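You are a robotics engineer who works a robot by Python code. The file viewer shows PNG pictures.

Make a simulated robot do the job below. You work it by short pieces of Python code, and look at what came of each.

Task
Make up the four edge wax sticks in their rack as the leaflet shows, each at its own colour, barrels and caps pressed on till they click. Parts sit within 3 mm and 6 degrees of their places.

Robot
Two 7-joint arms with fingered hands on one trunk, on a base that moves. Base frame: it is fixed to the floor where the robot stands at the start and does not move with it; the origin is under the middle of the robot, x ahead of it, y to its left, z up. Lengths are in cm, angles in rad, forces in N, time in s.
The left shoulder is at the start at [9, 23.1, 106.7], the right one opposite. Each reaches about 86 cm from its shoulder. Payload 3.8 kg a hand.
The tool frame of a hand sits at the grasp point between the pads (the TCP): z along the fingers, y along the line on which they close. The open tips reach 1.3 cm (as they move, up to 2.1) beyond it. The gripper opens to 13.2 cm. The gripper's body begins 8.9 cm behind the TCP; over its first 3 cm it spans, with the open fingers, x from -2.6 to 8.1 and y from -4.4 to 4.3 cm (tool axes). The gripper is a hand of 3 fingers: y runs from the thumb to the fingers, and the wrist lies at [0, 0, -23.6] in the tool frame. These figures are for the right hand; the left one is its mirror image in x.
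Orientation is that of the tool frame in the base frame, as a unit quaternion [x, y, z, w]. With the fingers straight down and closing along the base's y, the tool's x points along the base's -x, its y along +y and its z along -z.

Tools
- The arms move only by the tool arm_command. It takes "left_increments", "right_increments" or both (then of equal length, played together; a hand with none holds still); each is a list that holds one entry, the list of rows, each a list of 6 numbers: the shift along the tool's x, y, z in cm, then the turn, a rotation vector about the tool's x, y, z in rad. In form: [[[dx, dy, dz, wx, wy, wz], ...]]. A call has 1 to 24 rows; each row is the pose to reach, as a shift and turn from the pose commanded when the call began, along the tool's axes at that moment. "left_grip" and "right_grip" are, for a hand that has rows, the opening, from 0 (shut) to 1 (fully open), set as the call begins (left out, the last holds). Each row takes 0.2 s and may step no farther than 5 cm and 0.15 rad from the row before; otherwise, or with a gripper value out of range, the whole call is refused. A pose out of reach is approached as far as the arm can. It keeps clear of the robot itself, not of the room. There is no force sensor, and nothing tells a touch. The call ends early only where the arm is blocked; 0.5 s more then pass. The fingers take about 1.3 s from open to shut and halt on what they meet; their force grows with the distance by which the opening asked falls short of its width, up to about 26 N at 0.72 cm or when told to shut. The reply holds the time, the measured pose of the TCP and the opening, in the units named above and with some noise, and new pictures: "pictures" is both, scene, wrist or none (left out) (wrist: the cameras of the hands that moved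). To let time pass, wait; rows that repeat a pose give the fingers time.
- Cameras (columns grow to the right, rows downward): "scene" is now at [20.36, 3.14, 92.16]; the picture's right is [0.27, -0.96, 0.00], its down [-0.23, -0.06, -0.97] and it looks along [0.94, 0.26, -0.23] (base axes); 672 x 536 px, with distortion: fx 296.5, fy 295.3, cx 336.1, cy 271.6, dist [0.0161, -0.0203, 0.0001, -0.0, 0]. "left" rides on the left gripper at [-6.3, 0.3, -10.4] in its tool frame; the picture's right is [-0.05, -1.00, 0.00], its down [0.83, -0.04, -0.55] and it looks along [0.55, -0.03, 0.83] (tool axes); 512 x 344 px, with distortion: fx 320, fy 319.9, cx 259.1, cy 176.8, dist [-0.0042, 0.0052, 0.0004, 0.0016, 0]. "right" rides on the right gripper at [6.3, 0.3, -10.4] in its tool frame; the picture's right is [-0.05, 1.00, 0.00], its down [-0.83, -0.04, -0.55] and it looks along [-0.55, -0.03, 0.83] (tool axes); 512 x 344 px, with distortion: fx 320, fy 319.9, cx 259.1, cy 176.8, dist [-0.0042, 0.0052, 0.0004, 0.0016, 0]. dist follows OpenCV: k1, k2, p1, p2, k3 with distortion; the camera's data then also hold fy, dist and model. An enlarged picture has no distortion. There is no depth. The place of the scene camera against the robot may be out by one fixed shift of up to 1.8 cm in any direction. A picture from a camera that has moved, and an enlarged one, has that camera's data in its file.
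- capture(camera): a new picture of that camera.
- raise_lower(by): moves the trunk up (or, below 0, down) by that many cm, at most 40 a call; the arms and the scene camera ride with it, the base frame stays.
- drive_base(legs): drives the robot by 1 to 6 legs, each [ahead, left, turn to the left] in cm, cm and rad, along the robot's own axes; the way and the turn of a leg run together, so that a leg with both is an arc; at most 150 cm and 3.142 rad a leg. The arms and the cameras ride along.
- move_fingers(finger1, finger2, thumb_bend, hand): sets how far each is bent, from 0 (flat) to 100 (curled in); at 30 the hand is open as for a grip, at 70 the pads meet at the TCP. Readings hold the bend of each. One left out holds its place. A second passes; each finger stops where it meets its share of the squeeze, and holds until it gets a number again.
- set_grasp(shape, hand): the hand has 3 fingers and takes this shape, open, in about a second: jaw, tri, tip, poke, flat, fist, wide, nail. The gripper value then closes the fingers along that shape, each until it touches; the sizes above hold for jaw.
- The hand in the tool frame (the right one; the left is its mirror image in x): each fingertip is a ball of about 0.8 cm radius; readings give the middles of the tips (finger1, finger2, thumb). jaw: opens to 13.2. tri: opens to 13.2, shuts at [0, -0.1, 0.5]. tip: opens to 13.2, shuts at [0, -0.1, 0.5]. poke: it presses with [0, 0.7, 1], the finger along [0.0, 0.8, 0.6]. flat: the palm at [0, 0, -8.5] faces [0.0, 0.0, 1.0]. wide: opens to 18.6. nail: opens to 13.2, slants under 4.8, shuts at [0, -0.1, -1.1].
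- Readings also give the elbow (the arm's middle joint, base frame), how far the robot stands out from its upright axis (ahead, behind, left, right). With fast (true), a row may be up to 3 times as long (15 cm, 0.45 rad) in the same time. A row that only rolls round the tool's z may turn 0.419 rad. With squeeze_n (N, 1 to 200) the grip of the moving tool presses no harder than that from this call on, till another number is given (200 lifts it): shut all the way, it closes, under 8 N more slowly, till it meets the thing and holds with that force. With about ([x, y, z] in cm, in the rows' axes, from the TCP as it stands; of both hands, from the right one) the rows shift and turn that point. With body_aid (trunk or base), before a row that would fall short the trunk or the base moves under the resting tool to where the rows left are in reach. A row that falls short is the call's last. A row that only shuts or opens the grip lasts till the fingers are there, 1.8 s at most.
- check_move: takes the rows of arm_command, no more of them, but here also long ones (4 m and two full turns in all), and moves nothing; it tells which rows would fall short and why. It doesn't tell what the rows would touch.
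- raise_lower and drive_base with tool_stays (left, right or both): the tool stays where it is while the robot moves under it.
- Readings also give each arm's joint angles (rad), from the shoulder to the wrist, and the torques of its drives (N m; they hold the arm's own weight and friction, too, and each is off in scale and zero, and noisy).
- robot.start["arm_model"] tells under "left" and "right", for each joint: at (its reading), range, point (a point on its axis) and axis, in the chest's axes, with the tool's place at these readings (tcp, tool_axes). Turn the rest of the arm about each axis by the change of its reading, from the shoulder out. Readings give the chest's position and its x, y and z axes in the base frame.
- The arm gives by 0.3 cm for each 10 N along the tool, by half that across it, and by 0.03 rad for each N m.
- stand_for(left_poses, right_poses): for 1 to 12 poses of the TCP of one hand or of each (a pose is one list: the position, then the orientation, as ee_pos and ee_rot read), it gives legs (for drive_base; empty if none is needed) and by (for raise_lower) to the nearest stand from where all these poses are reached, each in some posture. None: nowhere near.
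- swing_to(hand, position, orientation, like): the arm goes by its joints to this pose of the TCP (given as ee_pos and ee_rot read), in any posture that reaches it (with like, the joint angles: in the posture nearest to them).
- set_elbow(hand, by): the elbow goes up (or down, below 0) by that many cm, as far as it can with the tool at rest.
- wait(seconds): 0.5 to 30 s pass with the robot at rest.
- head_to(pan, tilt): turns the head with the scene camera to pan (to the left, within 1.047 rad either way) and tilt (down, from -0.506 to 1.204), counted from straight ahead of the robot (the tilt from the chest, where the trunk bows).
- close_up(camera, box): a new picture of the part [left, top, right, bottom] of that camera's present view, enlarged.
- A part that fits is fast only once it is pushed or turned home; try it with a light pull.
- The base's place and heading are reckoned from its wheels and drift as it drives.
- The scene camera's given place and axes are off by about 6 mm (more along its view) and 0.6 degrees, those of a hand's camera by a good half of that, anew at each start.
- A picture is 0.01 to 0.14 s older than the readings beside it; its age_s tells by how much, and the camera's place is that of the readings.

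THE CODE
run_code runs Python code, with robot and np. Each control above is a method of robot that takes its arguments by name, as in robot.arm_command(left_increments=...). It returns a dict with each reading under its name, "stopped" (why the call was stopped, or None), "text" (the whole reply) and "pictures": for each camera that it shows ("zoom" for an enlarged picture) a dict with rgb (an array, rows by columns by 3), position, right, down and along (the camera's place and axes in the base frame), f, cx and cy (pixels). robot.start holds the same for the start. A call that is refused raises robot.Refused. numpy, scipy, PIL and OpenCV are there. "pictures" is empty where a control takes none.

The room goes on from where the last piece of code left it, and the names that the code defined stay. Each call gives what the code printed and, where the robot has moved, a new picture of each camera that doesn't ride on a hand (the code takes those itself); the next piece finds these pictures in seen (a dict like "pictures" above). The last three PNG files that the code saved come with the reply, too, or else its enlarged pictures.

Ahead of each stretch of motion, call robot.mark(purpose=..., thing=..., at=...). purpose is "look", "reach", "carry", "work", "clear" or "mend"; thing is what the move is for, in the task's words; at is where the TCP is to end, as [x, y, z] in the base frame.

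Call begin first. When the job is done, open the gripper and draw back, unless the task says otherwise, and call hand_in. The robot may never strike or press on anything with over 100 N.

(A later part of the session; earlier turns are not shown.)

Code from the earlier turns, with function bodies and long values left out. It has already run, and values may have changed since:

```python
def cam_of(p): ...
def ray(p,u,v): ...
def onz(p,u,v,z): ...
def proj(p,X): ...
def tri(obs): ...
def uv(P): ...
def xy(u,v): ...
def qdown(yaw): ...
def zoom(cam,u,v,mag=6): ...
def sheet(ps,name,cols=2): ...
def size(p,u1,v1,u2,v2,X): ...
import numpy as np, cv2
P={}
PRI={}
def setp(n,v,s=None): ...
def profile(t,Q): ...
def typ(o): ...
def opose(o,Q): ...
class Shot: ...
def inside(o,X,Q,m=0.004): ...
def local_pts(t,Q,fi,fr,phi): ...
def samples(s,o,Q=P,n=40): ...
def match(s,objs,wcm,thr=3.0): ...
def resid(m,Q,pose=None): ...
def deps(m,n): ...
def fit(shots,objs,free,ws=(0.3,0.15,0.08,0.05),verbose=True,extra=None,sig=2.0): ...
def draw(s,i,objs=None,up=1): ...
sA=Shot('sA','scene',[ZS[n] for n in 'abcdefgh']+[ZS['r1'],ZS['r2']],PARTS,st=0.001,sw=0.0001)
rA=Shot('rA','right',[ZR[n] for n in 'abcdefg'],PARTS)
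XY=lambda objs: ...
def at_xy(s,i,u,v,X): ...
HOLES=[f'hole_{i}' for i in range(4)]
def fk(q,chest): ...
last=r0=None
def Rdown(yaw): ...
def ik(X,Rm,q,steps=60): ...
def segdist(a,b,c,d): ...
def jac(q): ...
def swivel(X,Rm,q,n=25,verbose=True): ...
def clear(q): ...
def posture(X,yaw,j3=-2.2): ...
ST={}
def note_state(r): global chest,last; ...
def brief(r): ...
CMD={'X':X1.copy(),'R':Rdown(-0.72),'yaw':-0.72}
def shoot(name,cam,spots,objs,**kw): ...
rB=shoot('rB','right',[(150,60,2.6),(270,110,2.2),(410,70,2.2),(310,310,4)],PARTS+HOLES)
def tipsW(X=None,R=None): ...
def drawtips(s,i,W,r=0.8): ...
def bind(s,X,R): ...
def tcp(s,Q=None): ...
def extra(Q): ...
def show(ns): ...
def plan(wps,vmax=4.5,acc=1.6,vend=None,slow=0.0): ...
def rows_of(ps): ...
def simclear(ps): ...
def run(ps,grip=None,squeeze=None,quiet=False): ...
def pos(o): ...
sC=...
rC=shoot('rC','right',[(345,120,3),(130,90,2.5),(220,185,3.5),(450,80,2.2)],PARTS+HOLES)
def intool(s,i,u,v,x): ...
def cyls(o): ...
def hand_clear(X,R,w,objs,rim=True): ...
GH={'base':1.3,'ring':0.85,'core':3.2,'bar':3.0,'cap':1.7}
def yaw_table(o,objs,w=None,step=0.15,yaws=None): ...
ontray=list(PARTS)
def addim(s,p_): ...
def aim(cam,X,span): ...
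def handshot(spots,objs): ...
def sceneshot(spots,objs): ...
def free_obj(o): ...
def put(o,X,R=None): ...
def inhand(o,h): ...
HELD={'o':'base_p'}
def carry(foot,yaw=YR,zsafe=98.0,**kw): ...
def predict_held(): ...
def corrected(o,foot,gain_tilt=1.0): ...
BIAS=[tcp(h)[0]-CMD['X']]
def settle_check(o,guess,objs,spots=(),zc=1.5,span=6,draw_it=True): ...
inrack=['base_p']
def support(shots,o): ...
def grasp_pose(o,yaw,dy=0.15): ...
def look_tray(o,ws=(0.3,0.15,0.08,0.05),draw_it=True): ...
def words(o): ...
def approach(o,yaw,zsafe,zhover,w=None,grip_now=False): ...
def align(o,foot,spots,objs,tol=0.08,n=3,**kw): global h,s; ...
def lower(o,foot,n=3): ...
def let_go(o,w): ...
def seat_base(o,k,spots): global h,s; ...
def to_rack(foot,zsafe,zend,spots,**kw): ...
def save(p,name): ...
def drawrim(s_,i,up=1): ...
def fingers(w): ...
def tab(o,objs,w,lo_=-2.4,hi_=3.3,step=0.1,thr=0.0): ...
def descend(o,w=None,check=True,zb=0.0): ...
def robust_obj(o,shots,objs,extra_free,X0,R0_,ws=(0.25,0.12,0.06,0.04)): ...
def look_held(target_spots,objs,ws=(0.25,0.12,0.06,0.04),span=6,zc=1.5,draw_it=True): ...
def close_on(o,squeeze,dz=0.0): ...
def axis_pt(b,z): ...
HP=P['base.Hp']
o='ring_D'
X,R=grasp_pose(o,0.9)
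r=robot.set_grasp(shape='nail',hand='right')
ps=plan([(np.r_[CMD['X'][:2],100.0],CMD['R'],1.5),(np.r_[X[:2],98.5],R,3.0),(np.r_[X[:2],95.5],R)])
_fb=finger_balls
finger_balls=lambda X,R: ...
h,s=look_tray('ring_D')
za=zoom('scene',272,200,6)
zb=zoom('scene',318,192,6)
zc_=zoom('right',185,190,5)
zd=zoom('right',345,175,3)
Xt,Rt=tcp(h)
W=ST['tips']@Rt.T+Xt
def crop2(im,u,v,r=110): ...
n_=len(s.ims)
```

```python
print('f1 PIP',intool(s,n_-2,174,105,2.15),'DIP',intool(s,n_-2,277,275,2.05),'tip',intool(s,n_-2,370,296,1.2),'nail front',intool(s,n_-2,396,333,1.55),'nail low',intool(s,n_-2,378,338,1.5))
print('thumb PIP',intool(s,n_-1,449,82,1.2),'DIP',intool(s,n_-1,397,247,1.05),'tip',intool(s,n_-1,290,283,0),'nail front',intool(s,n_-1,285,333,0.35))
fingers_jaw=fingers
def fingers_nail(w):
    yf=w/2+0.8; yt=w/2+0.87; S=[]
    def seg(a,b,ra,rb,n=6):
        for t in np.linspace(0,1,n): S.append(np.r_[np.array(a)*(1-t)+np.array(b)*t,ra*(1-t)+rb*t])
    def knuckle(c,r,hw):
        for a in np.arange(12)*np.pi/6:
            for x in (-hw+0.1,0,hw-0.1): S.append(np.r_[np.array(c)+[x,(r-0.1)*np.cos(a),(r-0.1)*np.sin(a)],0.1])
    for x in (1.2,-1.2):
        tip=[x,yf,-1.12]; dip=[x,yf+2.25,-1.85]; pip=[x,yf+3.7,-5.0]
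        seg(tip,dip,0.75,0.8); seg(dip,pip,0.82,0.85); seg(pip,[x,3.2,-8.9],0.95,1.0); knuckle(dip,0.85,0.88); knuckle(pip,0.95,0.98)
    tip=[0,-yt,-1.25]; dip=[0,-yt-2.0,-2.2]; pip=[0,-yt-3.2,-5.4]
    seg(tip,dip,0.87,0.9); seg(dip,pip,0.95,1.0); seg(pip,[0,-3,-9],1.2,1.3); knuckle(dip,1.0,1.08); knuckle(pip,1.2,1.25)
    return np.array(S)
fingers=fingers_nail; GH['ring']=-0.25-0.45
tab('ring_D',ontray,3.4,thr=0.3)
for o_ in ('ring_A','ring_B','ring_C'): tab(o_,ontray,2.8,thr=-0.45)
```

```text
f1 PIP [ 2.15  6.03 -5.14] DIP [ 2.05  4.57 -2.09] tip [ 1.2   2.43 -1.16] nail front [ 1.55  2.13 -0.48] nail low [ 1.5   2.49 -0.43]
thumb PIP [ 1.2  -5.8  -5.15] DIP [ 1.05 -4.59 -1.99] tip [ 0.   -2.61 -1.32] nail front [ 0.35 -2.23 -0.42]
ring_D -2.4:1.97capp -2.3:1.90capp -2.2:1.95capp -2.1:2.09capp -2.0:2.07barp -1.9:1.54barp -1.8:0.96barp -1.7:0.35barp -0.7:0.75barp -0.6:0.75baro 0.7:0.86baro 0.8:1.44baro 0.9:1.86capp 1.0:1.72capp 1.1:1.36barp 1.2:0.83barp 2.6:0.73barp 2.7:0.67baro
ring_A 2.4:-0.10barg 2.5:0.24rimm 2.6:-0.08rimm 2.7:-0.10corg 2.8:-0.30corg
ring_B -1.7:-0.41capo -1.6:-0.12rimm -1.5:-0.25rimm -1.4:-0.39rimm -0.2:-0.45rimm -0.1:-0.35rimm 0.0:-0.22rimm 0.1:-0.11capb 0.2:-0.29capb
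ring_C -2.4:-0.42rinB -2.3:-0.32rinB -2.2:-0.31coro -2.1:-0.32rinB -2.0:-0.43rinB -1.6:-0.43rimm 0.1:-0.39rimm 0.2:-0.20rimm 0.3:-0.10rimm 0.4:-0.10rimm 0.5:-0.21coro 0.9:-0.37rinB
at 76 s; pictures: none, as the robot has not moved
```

```python
def finger_balls(X,R):
    if last['right_shape']!='nail': return _fb(X,R)
    T=ST['tips']; S=[]
    for k in range(3):
        t=T[k]; sg=1 if k<2 else -1; y=abs(t[1]); r0=0.8 if k<2 else 0.97
        dip=np.array([t[0],sg*(y+2.1),-2.0]); pip=np.array([t[0],sg*(y+3.4),-5.1])
        for a in np.linspace(0,1,4): S.append((X+R@(t*(1-a)+dip*a),r0+0.25*a))
        for a in np.linspace(0.2,1,5): S.append((X+R@(dip*(1-a)+pip*a),r0+0.25+0.15*a))
        S.append((X+R@(t+[0,0,0.7]),0.55))
    return S
GH['ring']=-0.42-0.47
X,R=grasp_pose('ring_D',0.9,0.15); print(X,hand_clear(X,R,3.45,[k for k in ontray if k!='ring_D']))
h,s=descend('ring_D')
save(zoom('scene',312,250,6),'z2.png')
```

```text
[71.4928895  28.84484387 88.12591347] (1.8039480882775065, 'cap_p')
6 rows t 77.8 stopped None X [71.4  28.73 88.07] err [-0.21 -0.07 -0.07] [ 0.001 -0.002 -0.   ] w 3.46 
  q [ 1.705  1.155 -1.876  1.627  1.791 -1.066 -0.688] elbow [74.15, 2.45, 125.37] clear 11.2 chest [ 21.46  -0.95 118.19] 
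  tips [[1.23, 2.51, -1.03], [-1.16, 2.55, -1.12], [-0.04, -2.58, -1.26]] tau [12.37  3.49  5.33 -0.7   0.07  0.19 -0.04]
ring_D moved [ 0.   -0.01] support (0.97, 209) bias [-0.18 -0.03 -0.02] in tool [-0.1   0.14 -0.42]
at 78 s; pictures: scene, z0.png, z2.png
```

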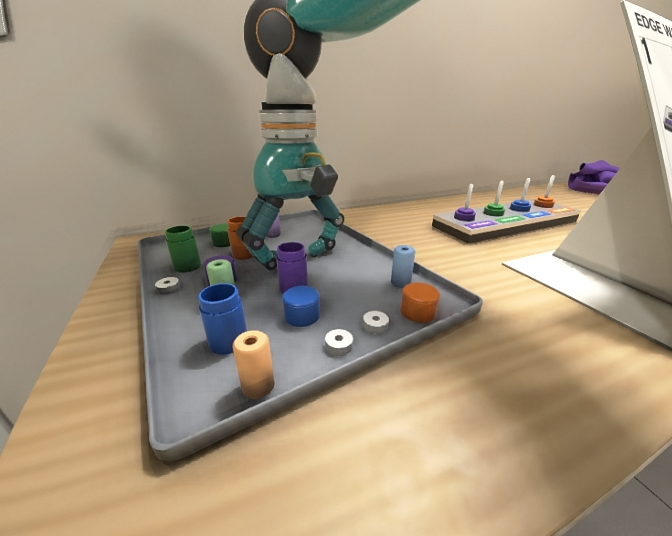

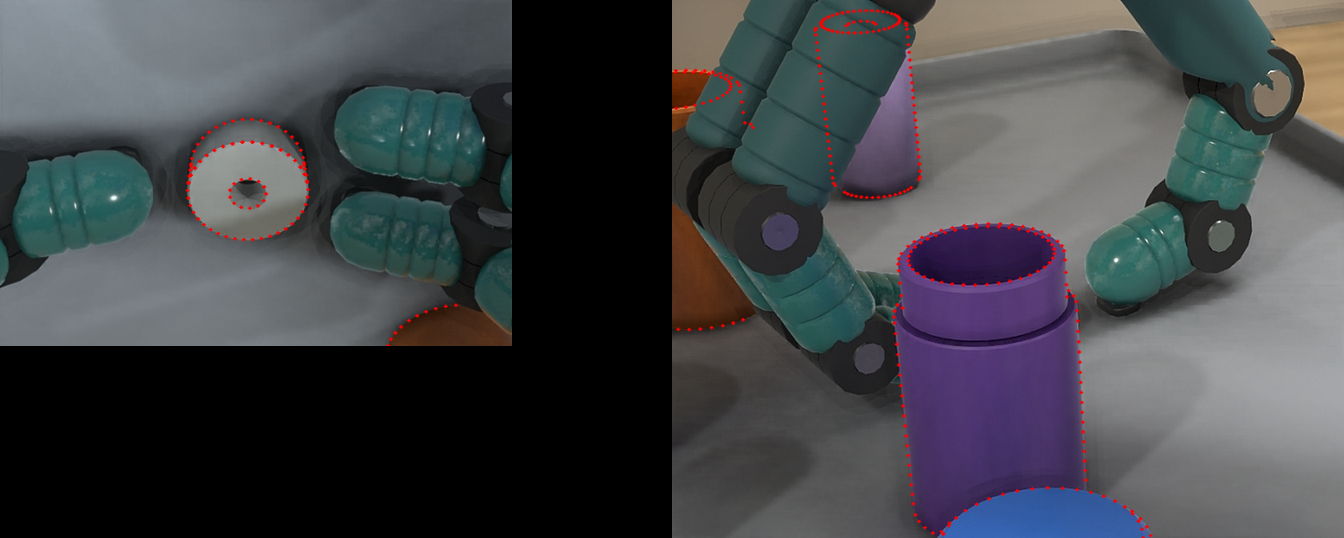

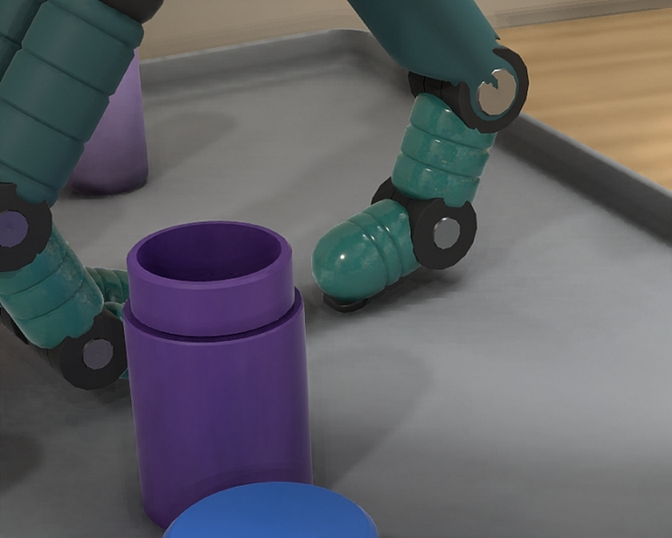

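```python
h,s=close_on('ring_D',5,dz=-0.12)
save(aim('right',pos('ring_D')+[0,0,0.6],3.5),'z2.png')
robot.mark(purpose='carry',thing='white ring',at=[float(v) for v in axis_pt('base_o',2.2)])
def lift_check(o,dz=(0.4,1.1,1.9)):
    X0=CMD['X'].copy(); run([(X0+[0,0,d],CMD['R']) for d in dz],quiet=True)
    print('w',ST['w'],ST['tips'].tolist())
    put(o,ST['X']+ST['R']@HELD['t'],ST['R']@HELD['R']); objs=ontray+[o]
    h=handshot([(pos(o)+[0,0,0.5],4)],objs); s=sceneshot([(pos(o)+[0,0,1],9)],objs)
    sup,sd_=robust_obj(o,[h,s],objs,s.names(),h.X+h.Rt@HELD['t'],h.Rt@HELD['R'])
    t,Rh=inhand(o,h); print('after lift: in hand',t.round(2),'tilt',round(P[o+'.ax'],3),round(P[o+'.ay'],3),'support',sup)
    sheet([draw(h,0),draw(s,0)],'z0.png')
    if sup[0]>0.75: HELD['t'],HELD['R']=t,Rh
    return h,s
h,s=lift_check('ring_D')
```

```text
5 rows t 79.3 stopped None X [71.45 28.69 88.1 ] err [-0.16 -0.11  0.08] [ 0.001 -0.002 -0.   ] w 1.54 
  q [ 1.703  1.155 -1.876  1.623  1.791 -1.065 -0.689] elbow [73.94, 2.71, 125.72] clear 11.2 chest [ 21.46  -0.95 118.19] 
  tips [[1.22, 1.39, -1.0], [-1.26, 1.46, -1.16], [-0.02, -1.9, -1.23]] tau [ 1.162e+01  3.040e+00  5.120e+00 -9.000e-01 -1.000e-02  1.600e-01
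 -4.000e-02]
held ring_D shift [ 0.11 -0.18 -0.05] tilt -0.0 -0.027 in hand [-0.02 -0.04 -0.46] support (0.88, 174)
w 1.47 [[1.22, 1.39, -1.0], [-1.26, 1.46, -1.16], [0.01, -1.78, -1.17]]
after lift: in hand [ 0.06  0.05 -0.58] tilt -0.017 -0.033 support (0.72, 139)
at 80 s; pictures: scene, z1.png, z2.png, z0.png
```

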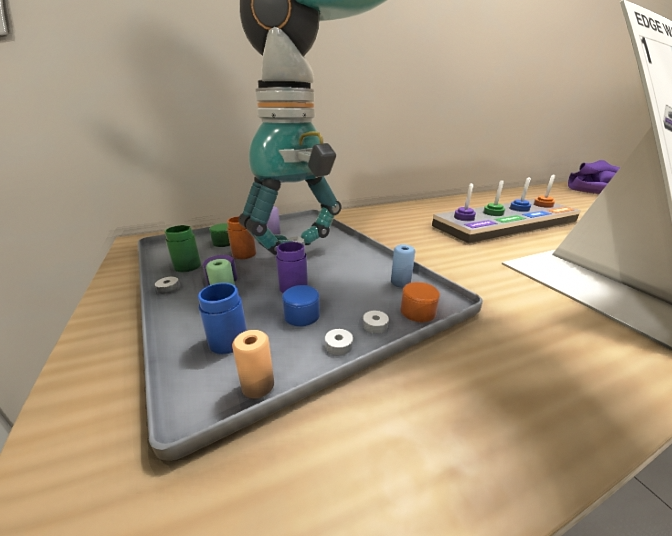

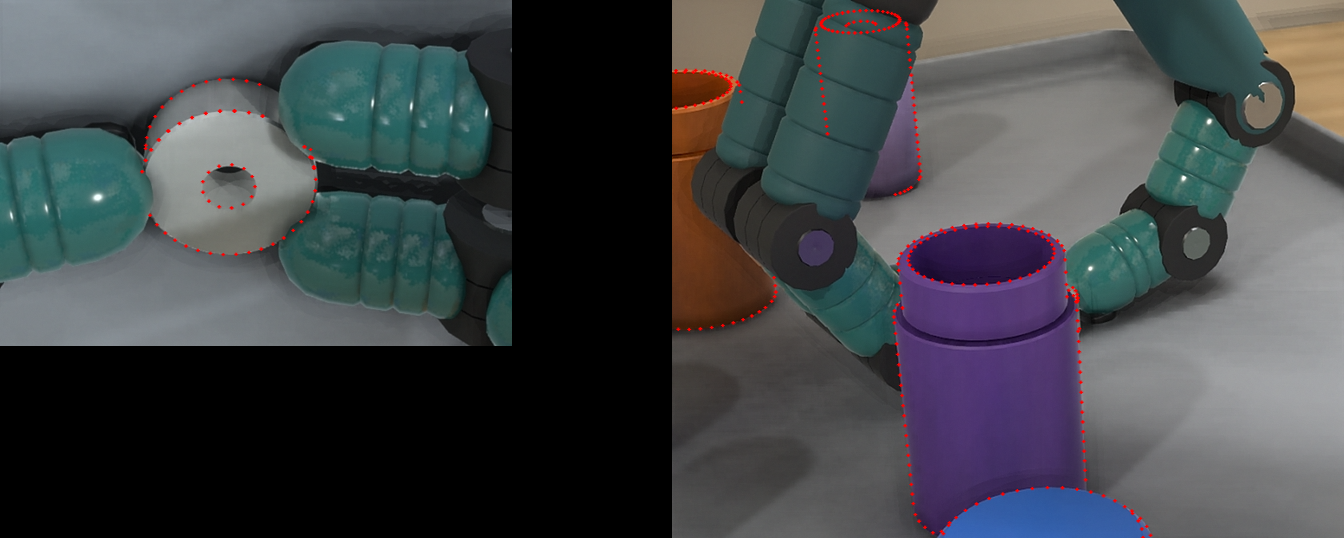

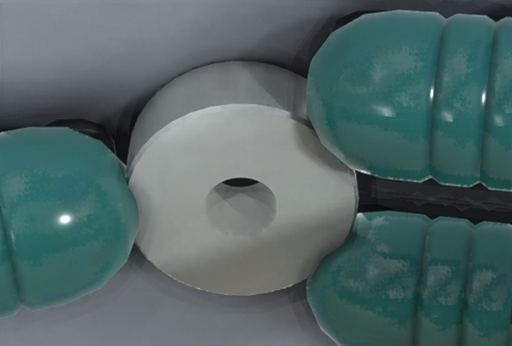

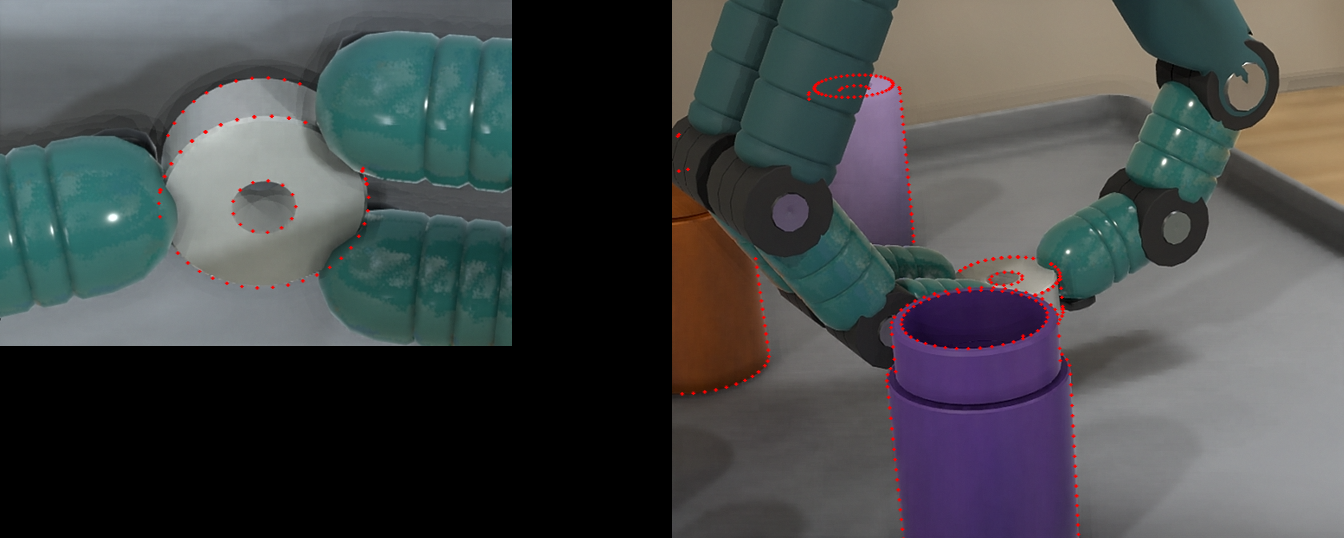

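```python
HELD['R']=CMD['R'].T.copy(); HELD['t']=np.array([0.02,0.02,-0.52])
b='base_o'; spots=[(axis_pt(b,2.5),6),(axis_pt('base_b',2),8)]
h,s=to_rack(axis_pt(b,HP+0.8),97.5,pos(b)[2]+2.5,spots,span=4,zc=0.5)
print('offset',(axis_pt(b,HP)-pos('ring_D')).round(3))
```

```text
sim (np.float64(10.1), array([ 1.64,  1.77, -2.1 ,  0.96,  2.19, -1.26, -0.67]), np.float64(0.0))
16 rows t 84.0 stopped None X [102.13  -8.51  96.3 ] err [ 0.2  -0.07  0.09] [-0.004  0.001  0.001] w 1.46 
  q [ 1.632  1.768 -2.098  0.951  2.196 -1.269 -0.672] elbow [74.15, -17.42, 126.91] clear 10.2 chest [ 21.54  -0.8  118.2 ] 
  tips [[1.22, 1.39, -1.0], [-1.26, 1.46, -1.16], [0.01, -1.78, -1.17]] tau [ 5.95  3.19  3.72 -2.18 -0.1   0.26  0.02]
ring_D [102.    -8.44  96.72] tilt -0.018 0.06 sd [0.013, 0.014, 0.009, 0.01, 0.006] in hand [ 0.04  0.05 -0.54] bias [ 0.09 -0.07 -0.03] support (0.76, 250)
offset [-0.087  0.03  -0.793]
at 84 s; pictures: scene, z0.png
```

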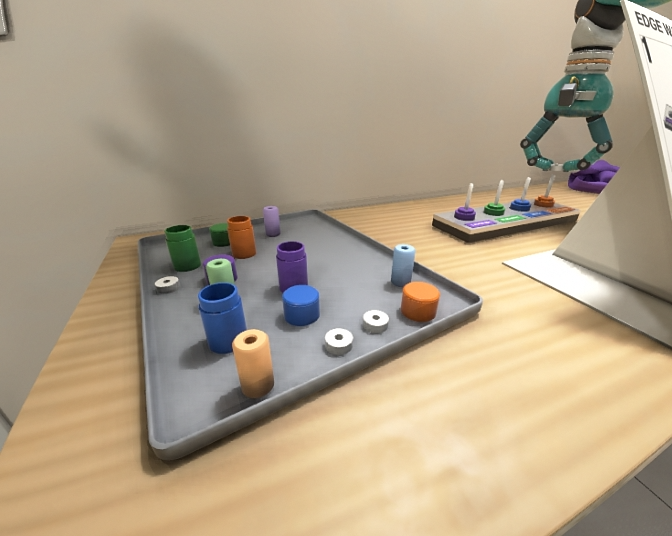

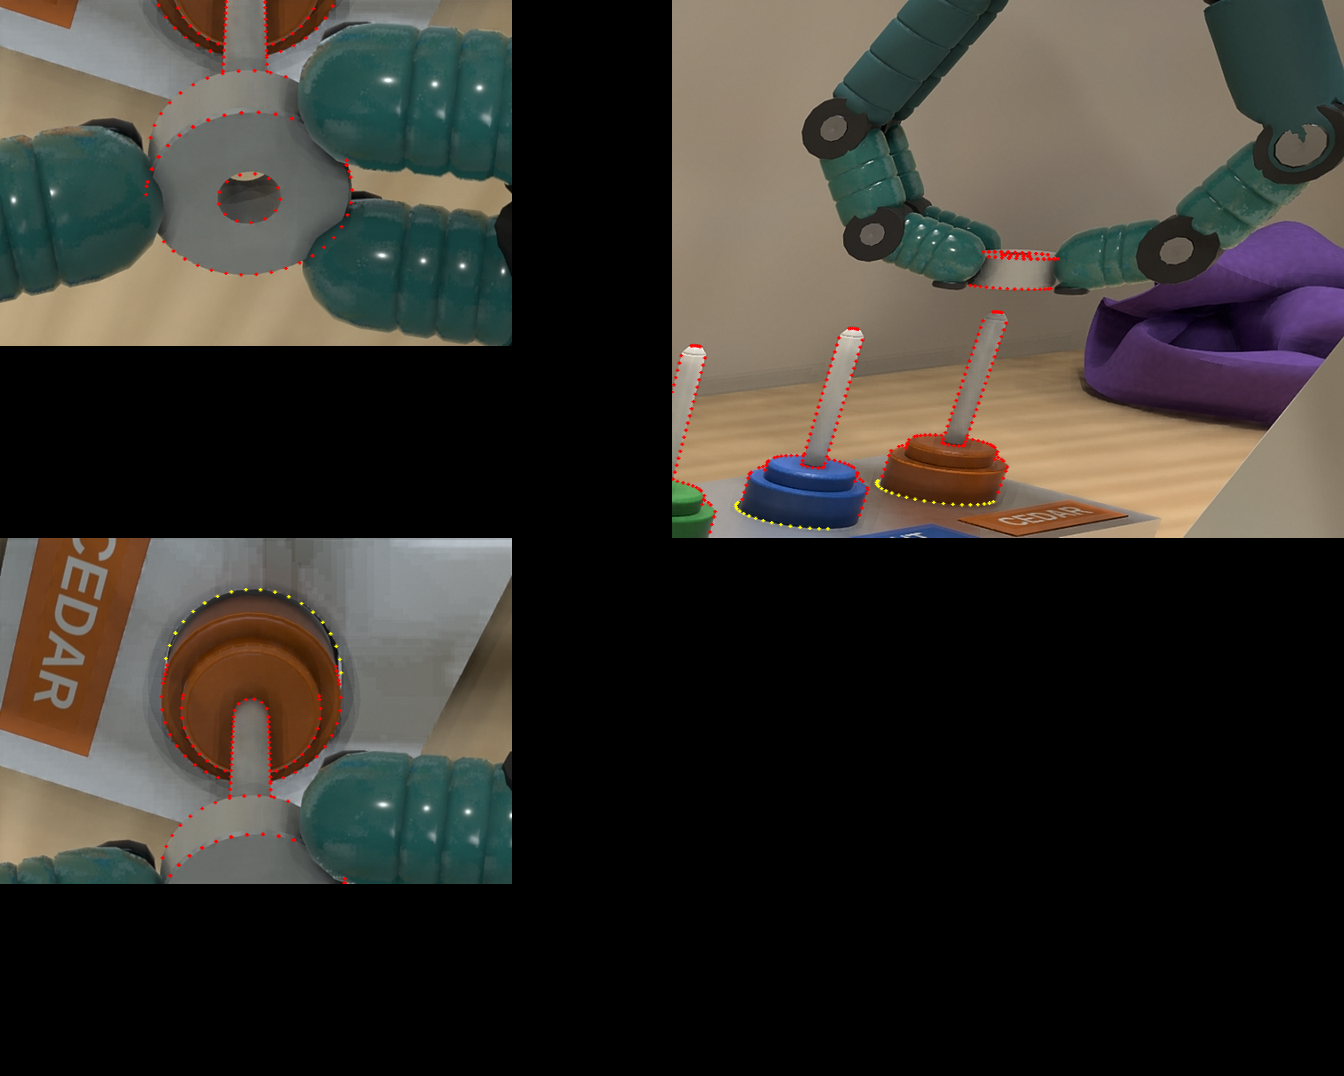

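```python
rings=['ring_A','ring_B','ring_C']
P['ring.c']=0.04; P['ring.H']=0.88; PRI['ring.c']=(0.04,0.02)
sd,M=fit([sA,rA,rB,sC,rC],rings,['ring.R','ring.H','ring.c','ring.Ri']+XY(rings),ws=(0.04,0.025,0.02)); show(['ring.R','ring.H','ring.c','ring.Ri'])
o='ring_D'; fo=free_obj(o)
for st in ((0,0),(-0.018,0.06),(0,-0.04)):
    P[o+'.ax'],P[o+'.ay']=st
    sd,M=fit([h,s],[o]+inrack+HOLES,fo+h.names()+s.names(),ws=(0.1,0.05,0.03,0.03)); show(fo); print(support([h],o),support([s],o))
a=aim('scene',pos(o),3); addim(s,a)
im=draw(s,len(s.ims)-1,[o],up=4)[800:1350,900:1800]; raw=cv2.resize(a['rgb'],None,fx=4,fy=4,interpolation=cv2.INTER_CUBIC)[800:1350,900:1800]
sheet([raw,im],'z0.png',cols=1); sheet([draw(h,0,[o],up=2)],'z1.png',cols=1)
```

```text
fit: n 1304 median |r| px 0.28 inliers 0.91
{'ring.R': (1.152, 0.003), 'ring.H': (0.889, 0.004), 'ring.c': (0.03, 0.004), 'ring.Ri': (0.353, 0.004)}
fit: n 983 median |r| px 0.21 inliers 0.95
{'ring_D.x': (101.991, 0.014), 'ring_D.y': (-8.443, 0.013), 'ring_D.z': (96.735, 0.009), 'ring_D.ax': (-0.046, 0.011), 'ring_D.ay': (0.04, 0.007)}
(0.85, 103) (0.82, 104)
fit: n 983 median |r| px 0.21 inliers 0.95
{'ring_D.x': (101.991, 0.014), 'ring_D.y': (-8.443, 0.013), 'ring_D.z': (96.735, 0.009), 'ring_D.ax': (-0.046, 0.011), 'ring_D.ay': (0.04, 0.007)}
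(0.85, 103) (0.82, 104)
fit: n 982 median |r| px 0.21 inliers 0.95
{'ring_D.x': (101.99, 0.014), 'ring_D.y': (-8.442, 0.013), 'ring_D.z': (96.736, 0.009), 'ring_D.ax': (-0.046, 0.011), 'ring_D.ay': (0.04, 0.007)}
(0.85, 103) (0.82, 104)
at 84 s; pictures: z0.png, z1.png
```

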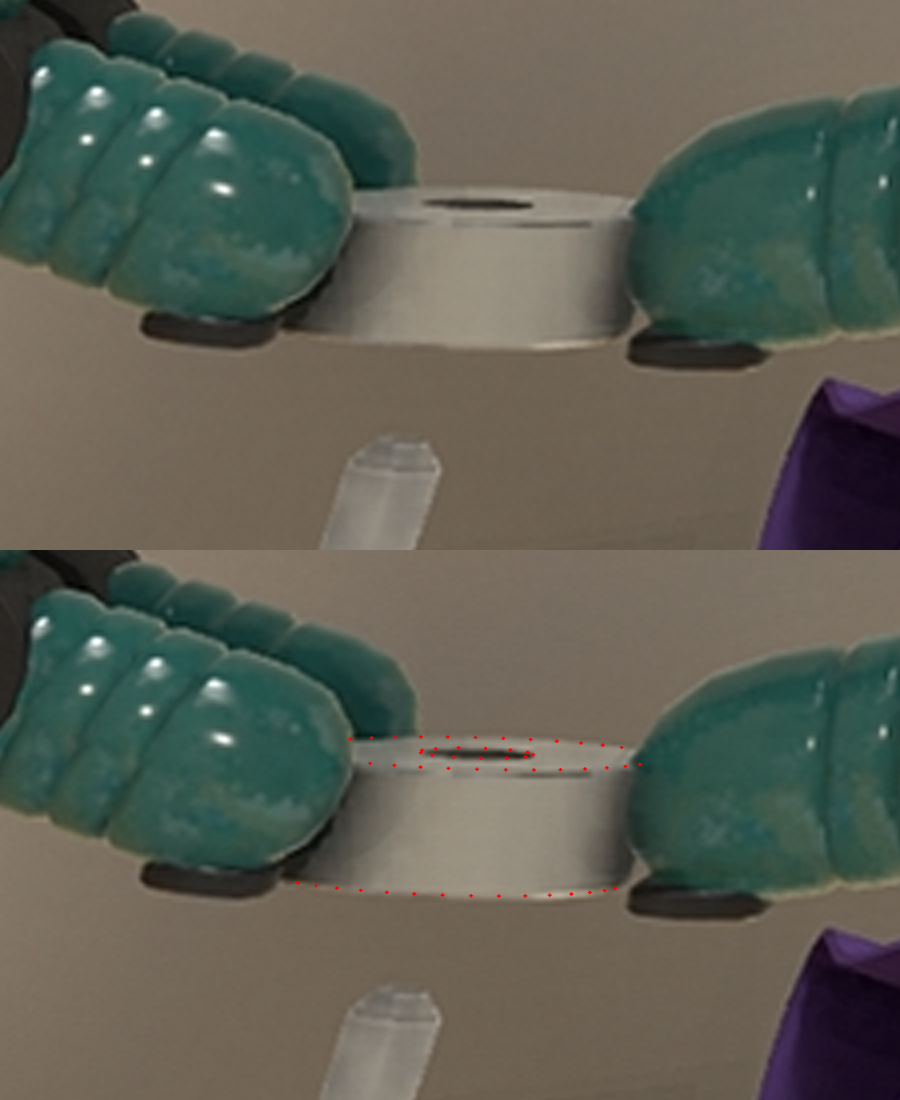

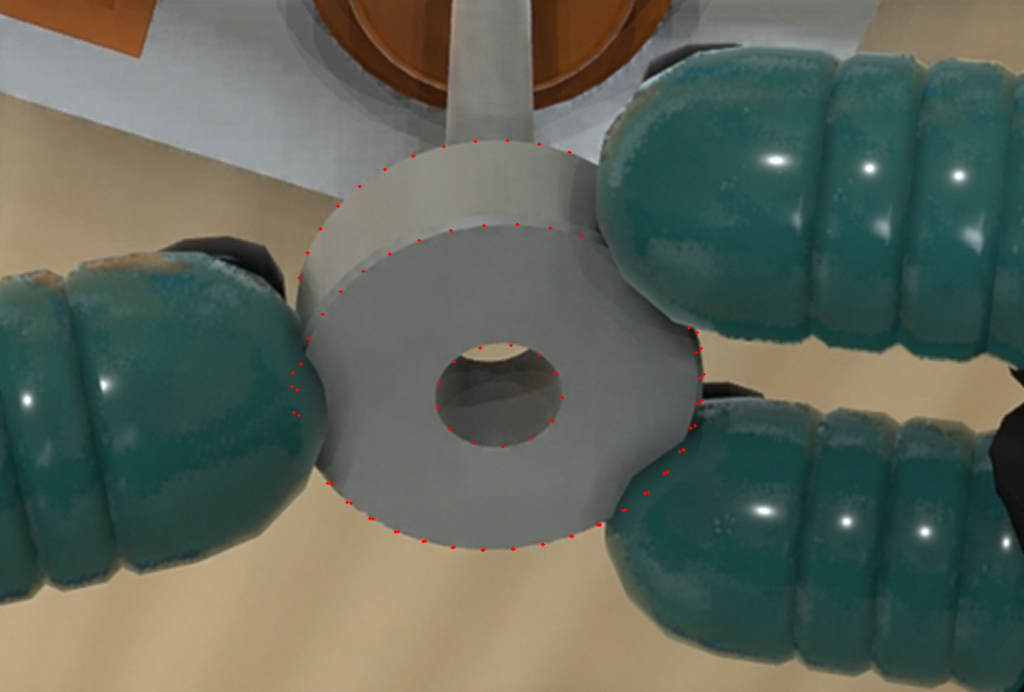

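```python
ZB=P['rack.z']-0.70
for b_ in inrack:
    c_=axis_pt(b_,2.5); put(b_,[c_[0],c_[1],ZB])
def look_held(target_spots,objs,ws=(0.25,0.12,0.06,0.04),span=6,zc=1.5,draw_it=True,also=()):
    o=HELD['o']; put(o,CMD['X']+BIAS[0]+CMD['R']@HELD['t'],CMD['R']@HELD['R'])
    h=handshot([(pos(o)+[0,0,zc],span)]+target_spots,objs); s=sceneshot([(pos(o)+[0,0,zc-2.0],9),(pos('hole_1')+[0,0,2],10)],objs)
    st=[k for k in objs if k!=o]
    fit([h],st,h.names()[:3],ws=ws[:3],verbose=False)
    Xt,Rt=tcp(h); ex=XY(also)
    for n in ex: PRI[n]=(P[n],0.04)
    sup,sd_=robust_obj(o,[h,s],objs,h.names()+s.names()+ex,Xt+Rt@HELD['t'],Rt@HELD['R'],ws)
    HELD['t'],HELD['R']=inhand(o,h); BIAS[0]=tcp(h)[0]-CMD['X']; HELD['sup']=sup
    print(o,pos(o).round(2),'tilt',round(P[o+'.ax'],3),round(P[o+'.ay'],3),'sd',[round(float(sd_[n]),3) for n in free_obj(o)],'in hand',HELD['t'].round(2),'bias',BIAS[0].round(2),'support',sup,[(k,pos(k)[:2].round(2).tolist()) for k in also],'w',ST['w'])
    if draw_it: sheet([draw(h,0),draw(s,0)]+([draw(h,1)] if len(h.ims)>1 else []),'z0.png')
    return h,s
def align(o,foot,spots,objs,tol=0.08,n=3,ttol=0.025,**kw):
    "small corrections until the held part's foot is over `foot`"
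    global h,s
    for k in range(n):
        off=np.array(foot())-pos(o); tilt=np.hypot(P[o+'.ax'],P[o+'.ay'])
        if np.linalg.norm(off[:2])<tol and abs(off[2])<0.7 and tilt<ttol: return True
        assert HELD['sup'][0]>0.65 and np.linalg.norm(off[:2])<0.8 and tilt<0.15
        g=1.0 if k==0 else 0.75
        X,R=corrected(o,pos(o)+off*[g,g,1],1.0 if tilt>ttol/2 else 0)
        run([(CMD['X']+(X-CMD['X'])*0.6,R),(X,R)],quiet=True)
        h,s=look_held(spots,objs,**kw); print('  offset',(np.array(foot())-pos(o)).round(3))
    return np.linalg.norm((np.array(foot())-pos(o))[:2])<tol*1.3
o='ring_D'; objs=[o]+inrack+HOLES
HELD['t'],HELD['R']=inhand(o,h)
print(align(o,lambda:axis_pt(b,HP+0.3),spots,objs,tol=0.1,ttol=0.035,span=4,zc=0.5,also=[b]))
```

```text
ring_D [101.74  -8.24  96.17] tilt 0.031 -0.014 sd [0.018, 0.015, 0.011, 0.011, 0.007] in hand [ 0.06  0.02 -0.51] bias [-0.05  0.11 -0.05] support (0.86, 179) [('base_o', [101.88, -8.4])] w 1.41
  offset [ 0.145 -0.157  0.063]
ring_D [101.91  -8.32  96.16] tilt -0.001 -0.005 sd [0.018, 0.015, 0.011, 0.011, 0.007] in hand [ 0.05  0.01 -0.5 ] bias [ 0.02  0.15 -0.11] support (0.85, 179) [('base_o', [101.88, -8.4])] w 1.41
  offset [-0.031 -0.083  0.066]
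True
at 85 s; pictures: scene, z0.png
```

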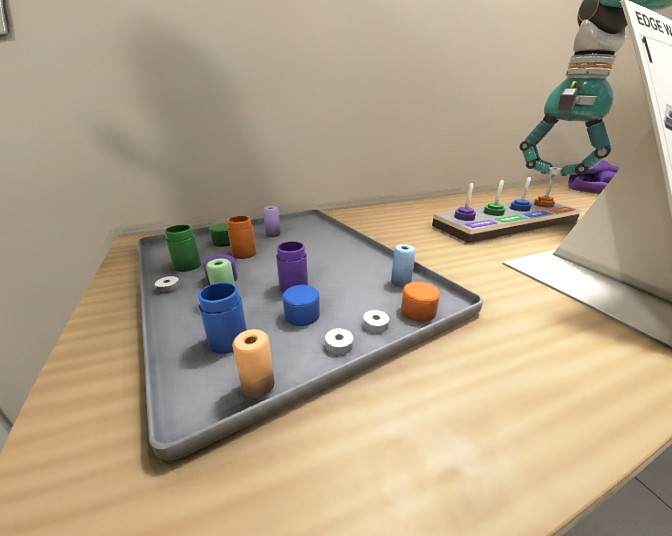

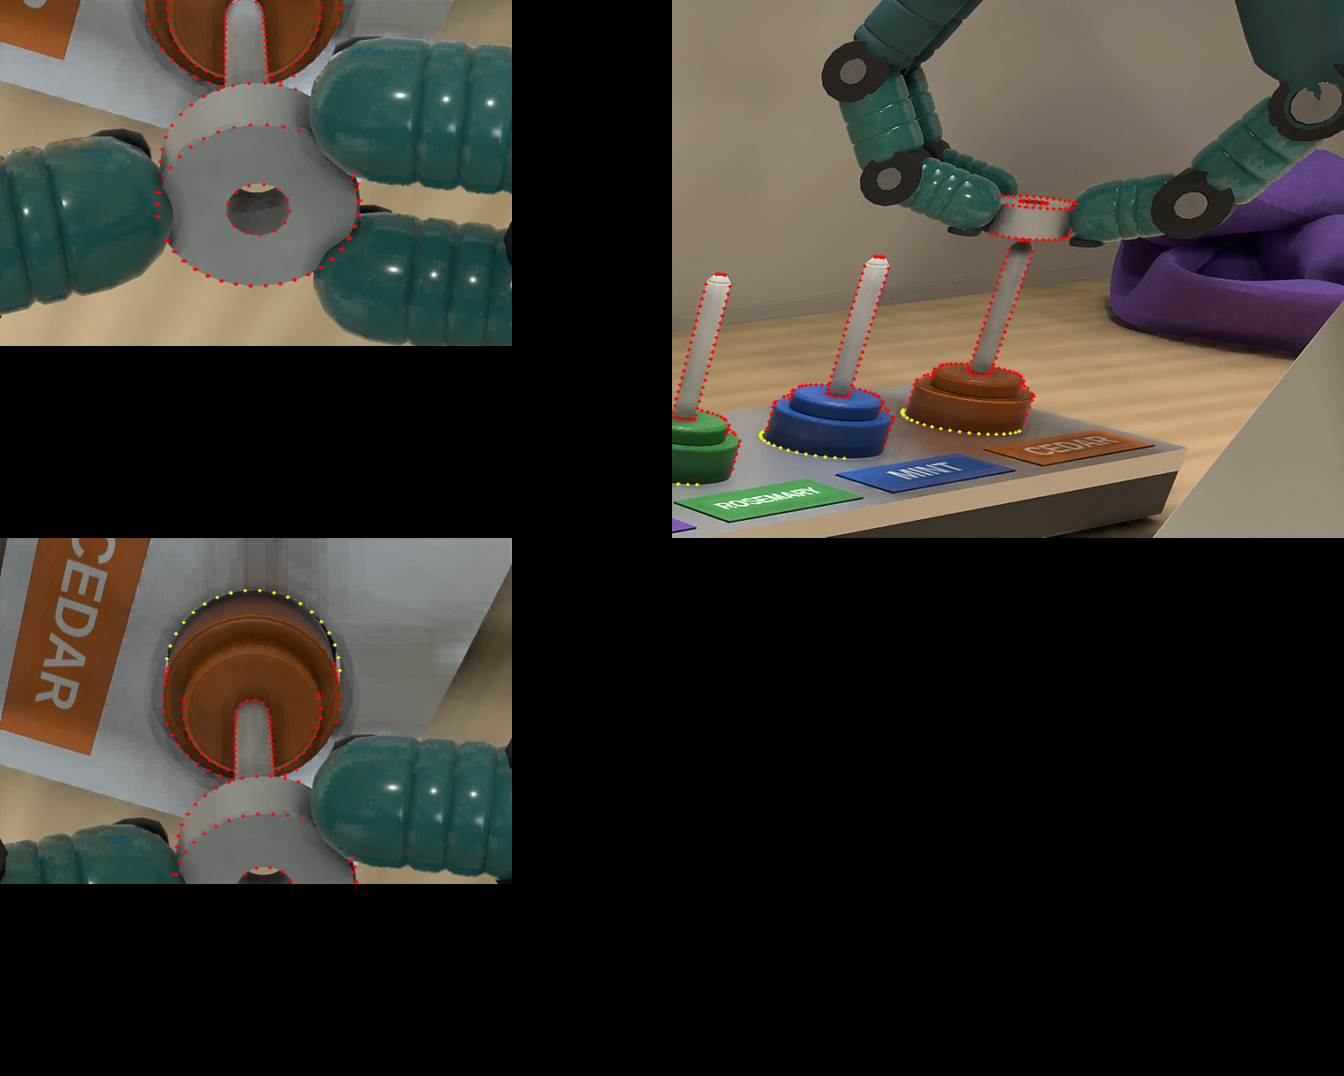

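```python
lower(o,axis_pt(b,HP-1.1)+0.3*(pos(o)-axis_pt(b,HP))*[1,1,0],n=4)
h,s=look_held(spots,objs,span=4,zc=0.5,also=[b]); print('offset',(axis_pt(b,HP)-pos(o)).round(3))
```

```text
ring_D [101.92  -8.48  95.  ] tilt 0.003 -0.002 sd [0.017, 0.014, 0.011, 0.011, 0.007] in hand [ 0.05  0.01 -0.5 ] bias [0.04 0.04 0.06] support (0.9, 190) [('base_o', [101.89, -8.44])] w 1.41
offset [-0.024  0.047  0.928]
at 87 s; pictures: scene, z0.png
```

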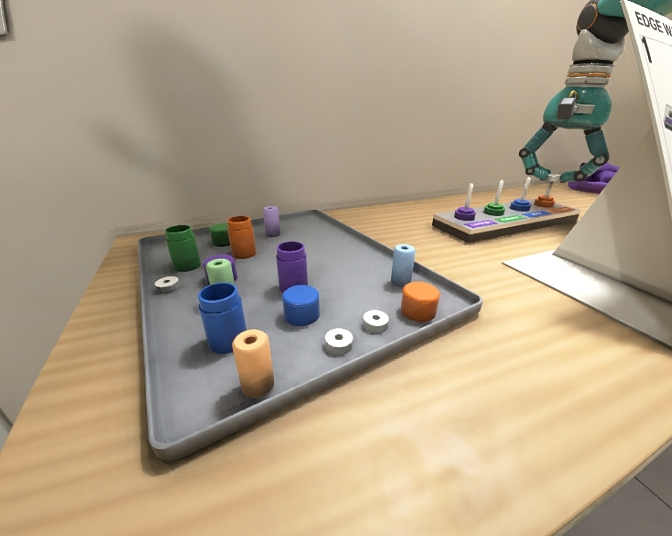

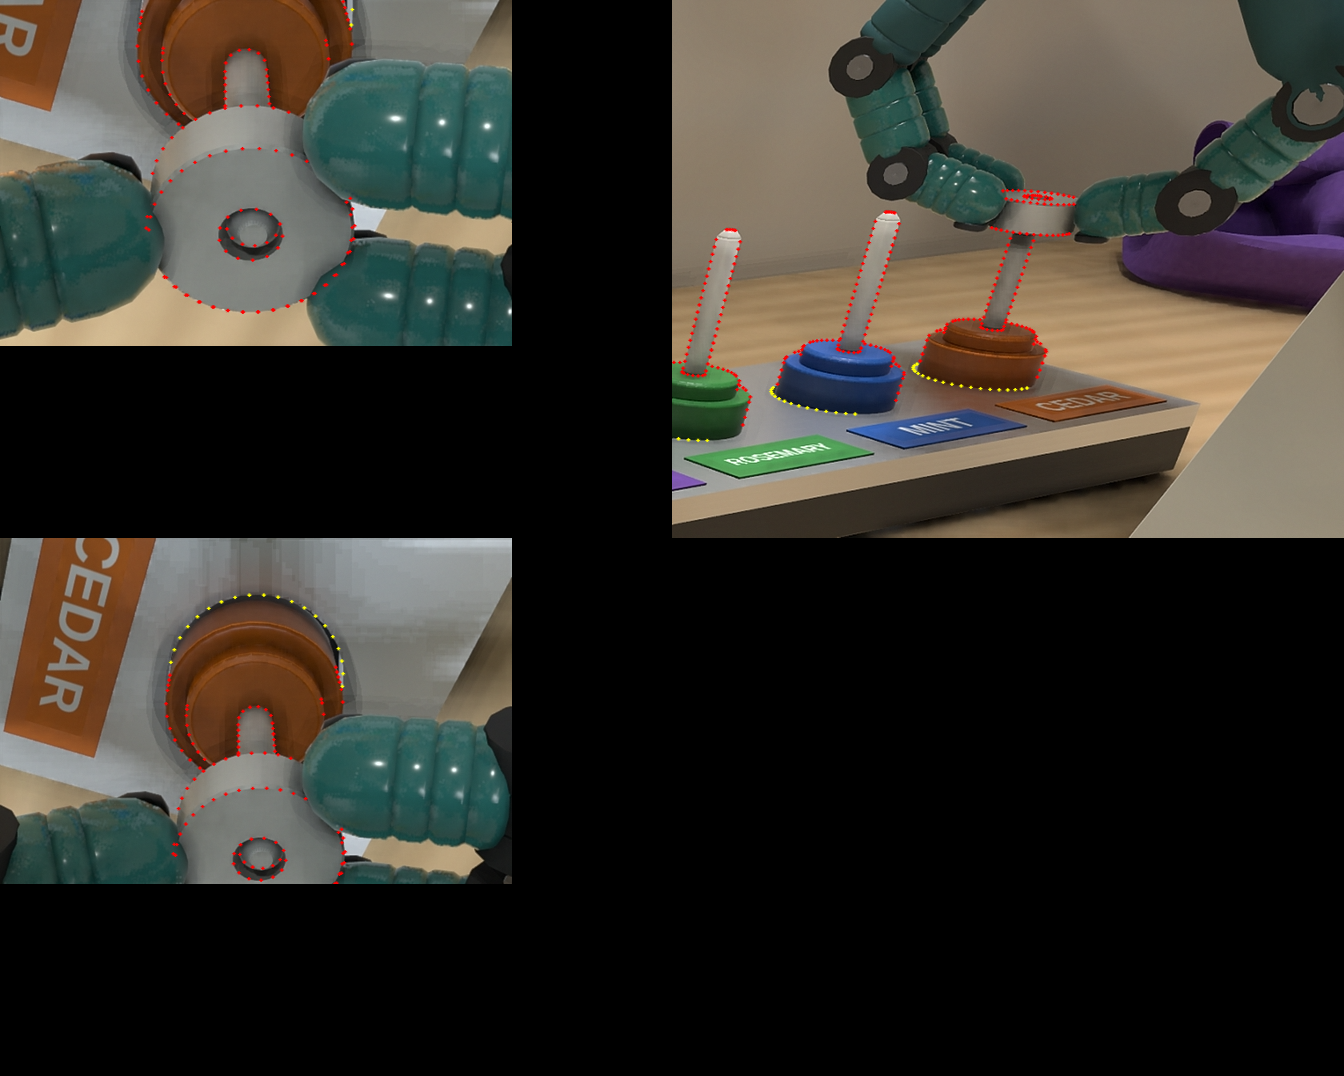

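```python
HN=P['base.Hn']
lower(o,axis_pt(b,HN+0.35),n=4)
let_go(o,3.3)
h,s=settle_check(o,axis_pt(b,HN),objs,[(axis_pt('base_b',2),8)],zc=0.5); inrack.append(o); print(clear(ST['q']),ST['q'])
GH['ring']=-0.42-0.47
def best_grasp(o,objs,w,yaws,dxs=(-0.3,-0.15,0,0.15,0.3),dys=(-0.1,0.05,0.2),skip=()):
    out=[]
    for y in yaws:
        R=Rdown(y); bb=None
        for dx in dxs:
            for dy in dys:
                X=pos(o)+[0,0,GH[typ(o)]+0.47]-R@[dx,dy,0]
                c,n=hand_clear(X,R,w,[k for k in objs if k!=o and k not in skip and np.linalg.norm(pos(k)-pos(o))<11])
                if bb is None or c>bb[0]: bb=(round(c,2),n,round(float(y),2),dx,dy)
        out.append(bb)
    return sorted(out,key=lambda a:-a[0])[:6]
for o_,sk in (('ring_A',()),('ring_B',()),('ring_C',()),('ring_B',('ring_C',)),('ring_C',('ring_B',))):
    print(o_,sk,best_grasp(o_,ontray,2.7,np.arange(-2.6,3.3,0.05),skip=sk))
```

```text
fit: n 921 median |r| px 0.17 inliers 0.95
ring_D [101.86  -8.4   91.96] vs guess [-0.04  0.03  0.03] tilt 0.003 0.006
7.560920674929468 [ 1.517  1.758 -2.101  1.014  2.265 -1.105 -0.677]
ring_A () [(0.27, 'rim', 2.5, 0, -0.1), (0.24, 'rim', 2.55, -0.15, -0.1), (0.06, 'bar_g', 2.45, 0, -0.1), (0.01, 'core_g', 2.6, -0.15, -0.1), (-0.1, 'bar_g', 2.4, 0, -0.1), (-0.1, 'core_g', 2.65, -0.3, 0.2)]
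ring_B () [(-0.1, 'cap_o', -1.7, -0.3, -0.1), (-0.1, 'ring_C', -1.65, -0.3, -0.1), (-0.1, 'rim', -1.6, -0.3, -0.1), (-0.1, 'cap_o', 0.1, 0.3, 0.05), (-0.15, 'cap_b', 0.15, 0.15, 0.2), (-0.18, 'rim', -1.55, -0.3, -0.1)]
ring_C () [(-0.09, 'ring_B', 0.4, 0.3, 0.2), (-0.1, 'rim', 0.25, 0.3, -0.1), (-0.1, 'rim', 0.3, 0, -0.1), (-0.1, 'rim', 0.35, -0.15, -0.1), (-0.1, 'core_o', 0.45, 0, -0.1), (-0.15, 'rim', 0.2, 0.3, -0.1)]
ring_B ('ring_C',) [(-0.1, 'cap_o', -1.7, -0.3, -0.1), (-0.1, 'rim', -1.65, -0.3, -0.1), (-0.1, 'rim', -1.6, -0.3, -0.1), (-0.1, 'cap_o', 0.1, 0.3, 0.05), (-0.1, 'cap_o', 1.2, 0.3, 0.2), (-0.15, 'cap_b', 0.15, 0.15, 0.2)]
ring_C ('ring_B',) [(0.08, 'core_o', 0.45, 0.3, 0.05), (0.07, 'rim', 0.4, 0.3, -0.1), (-0.04, 'core_o', -2.5, -0.3, -0.1), (-0.05, 'core_o', -2.45, -0.15, -0.1), (-0.05, 'core_o', -2.4, -0.15, -0.1), (-0.05, 'core_o', -2.1, 0.3, -0.1)]
at 89 s; pictures: scene, z0.png
```

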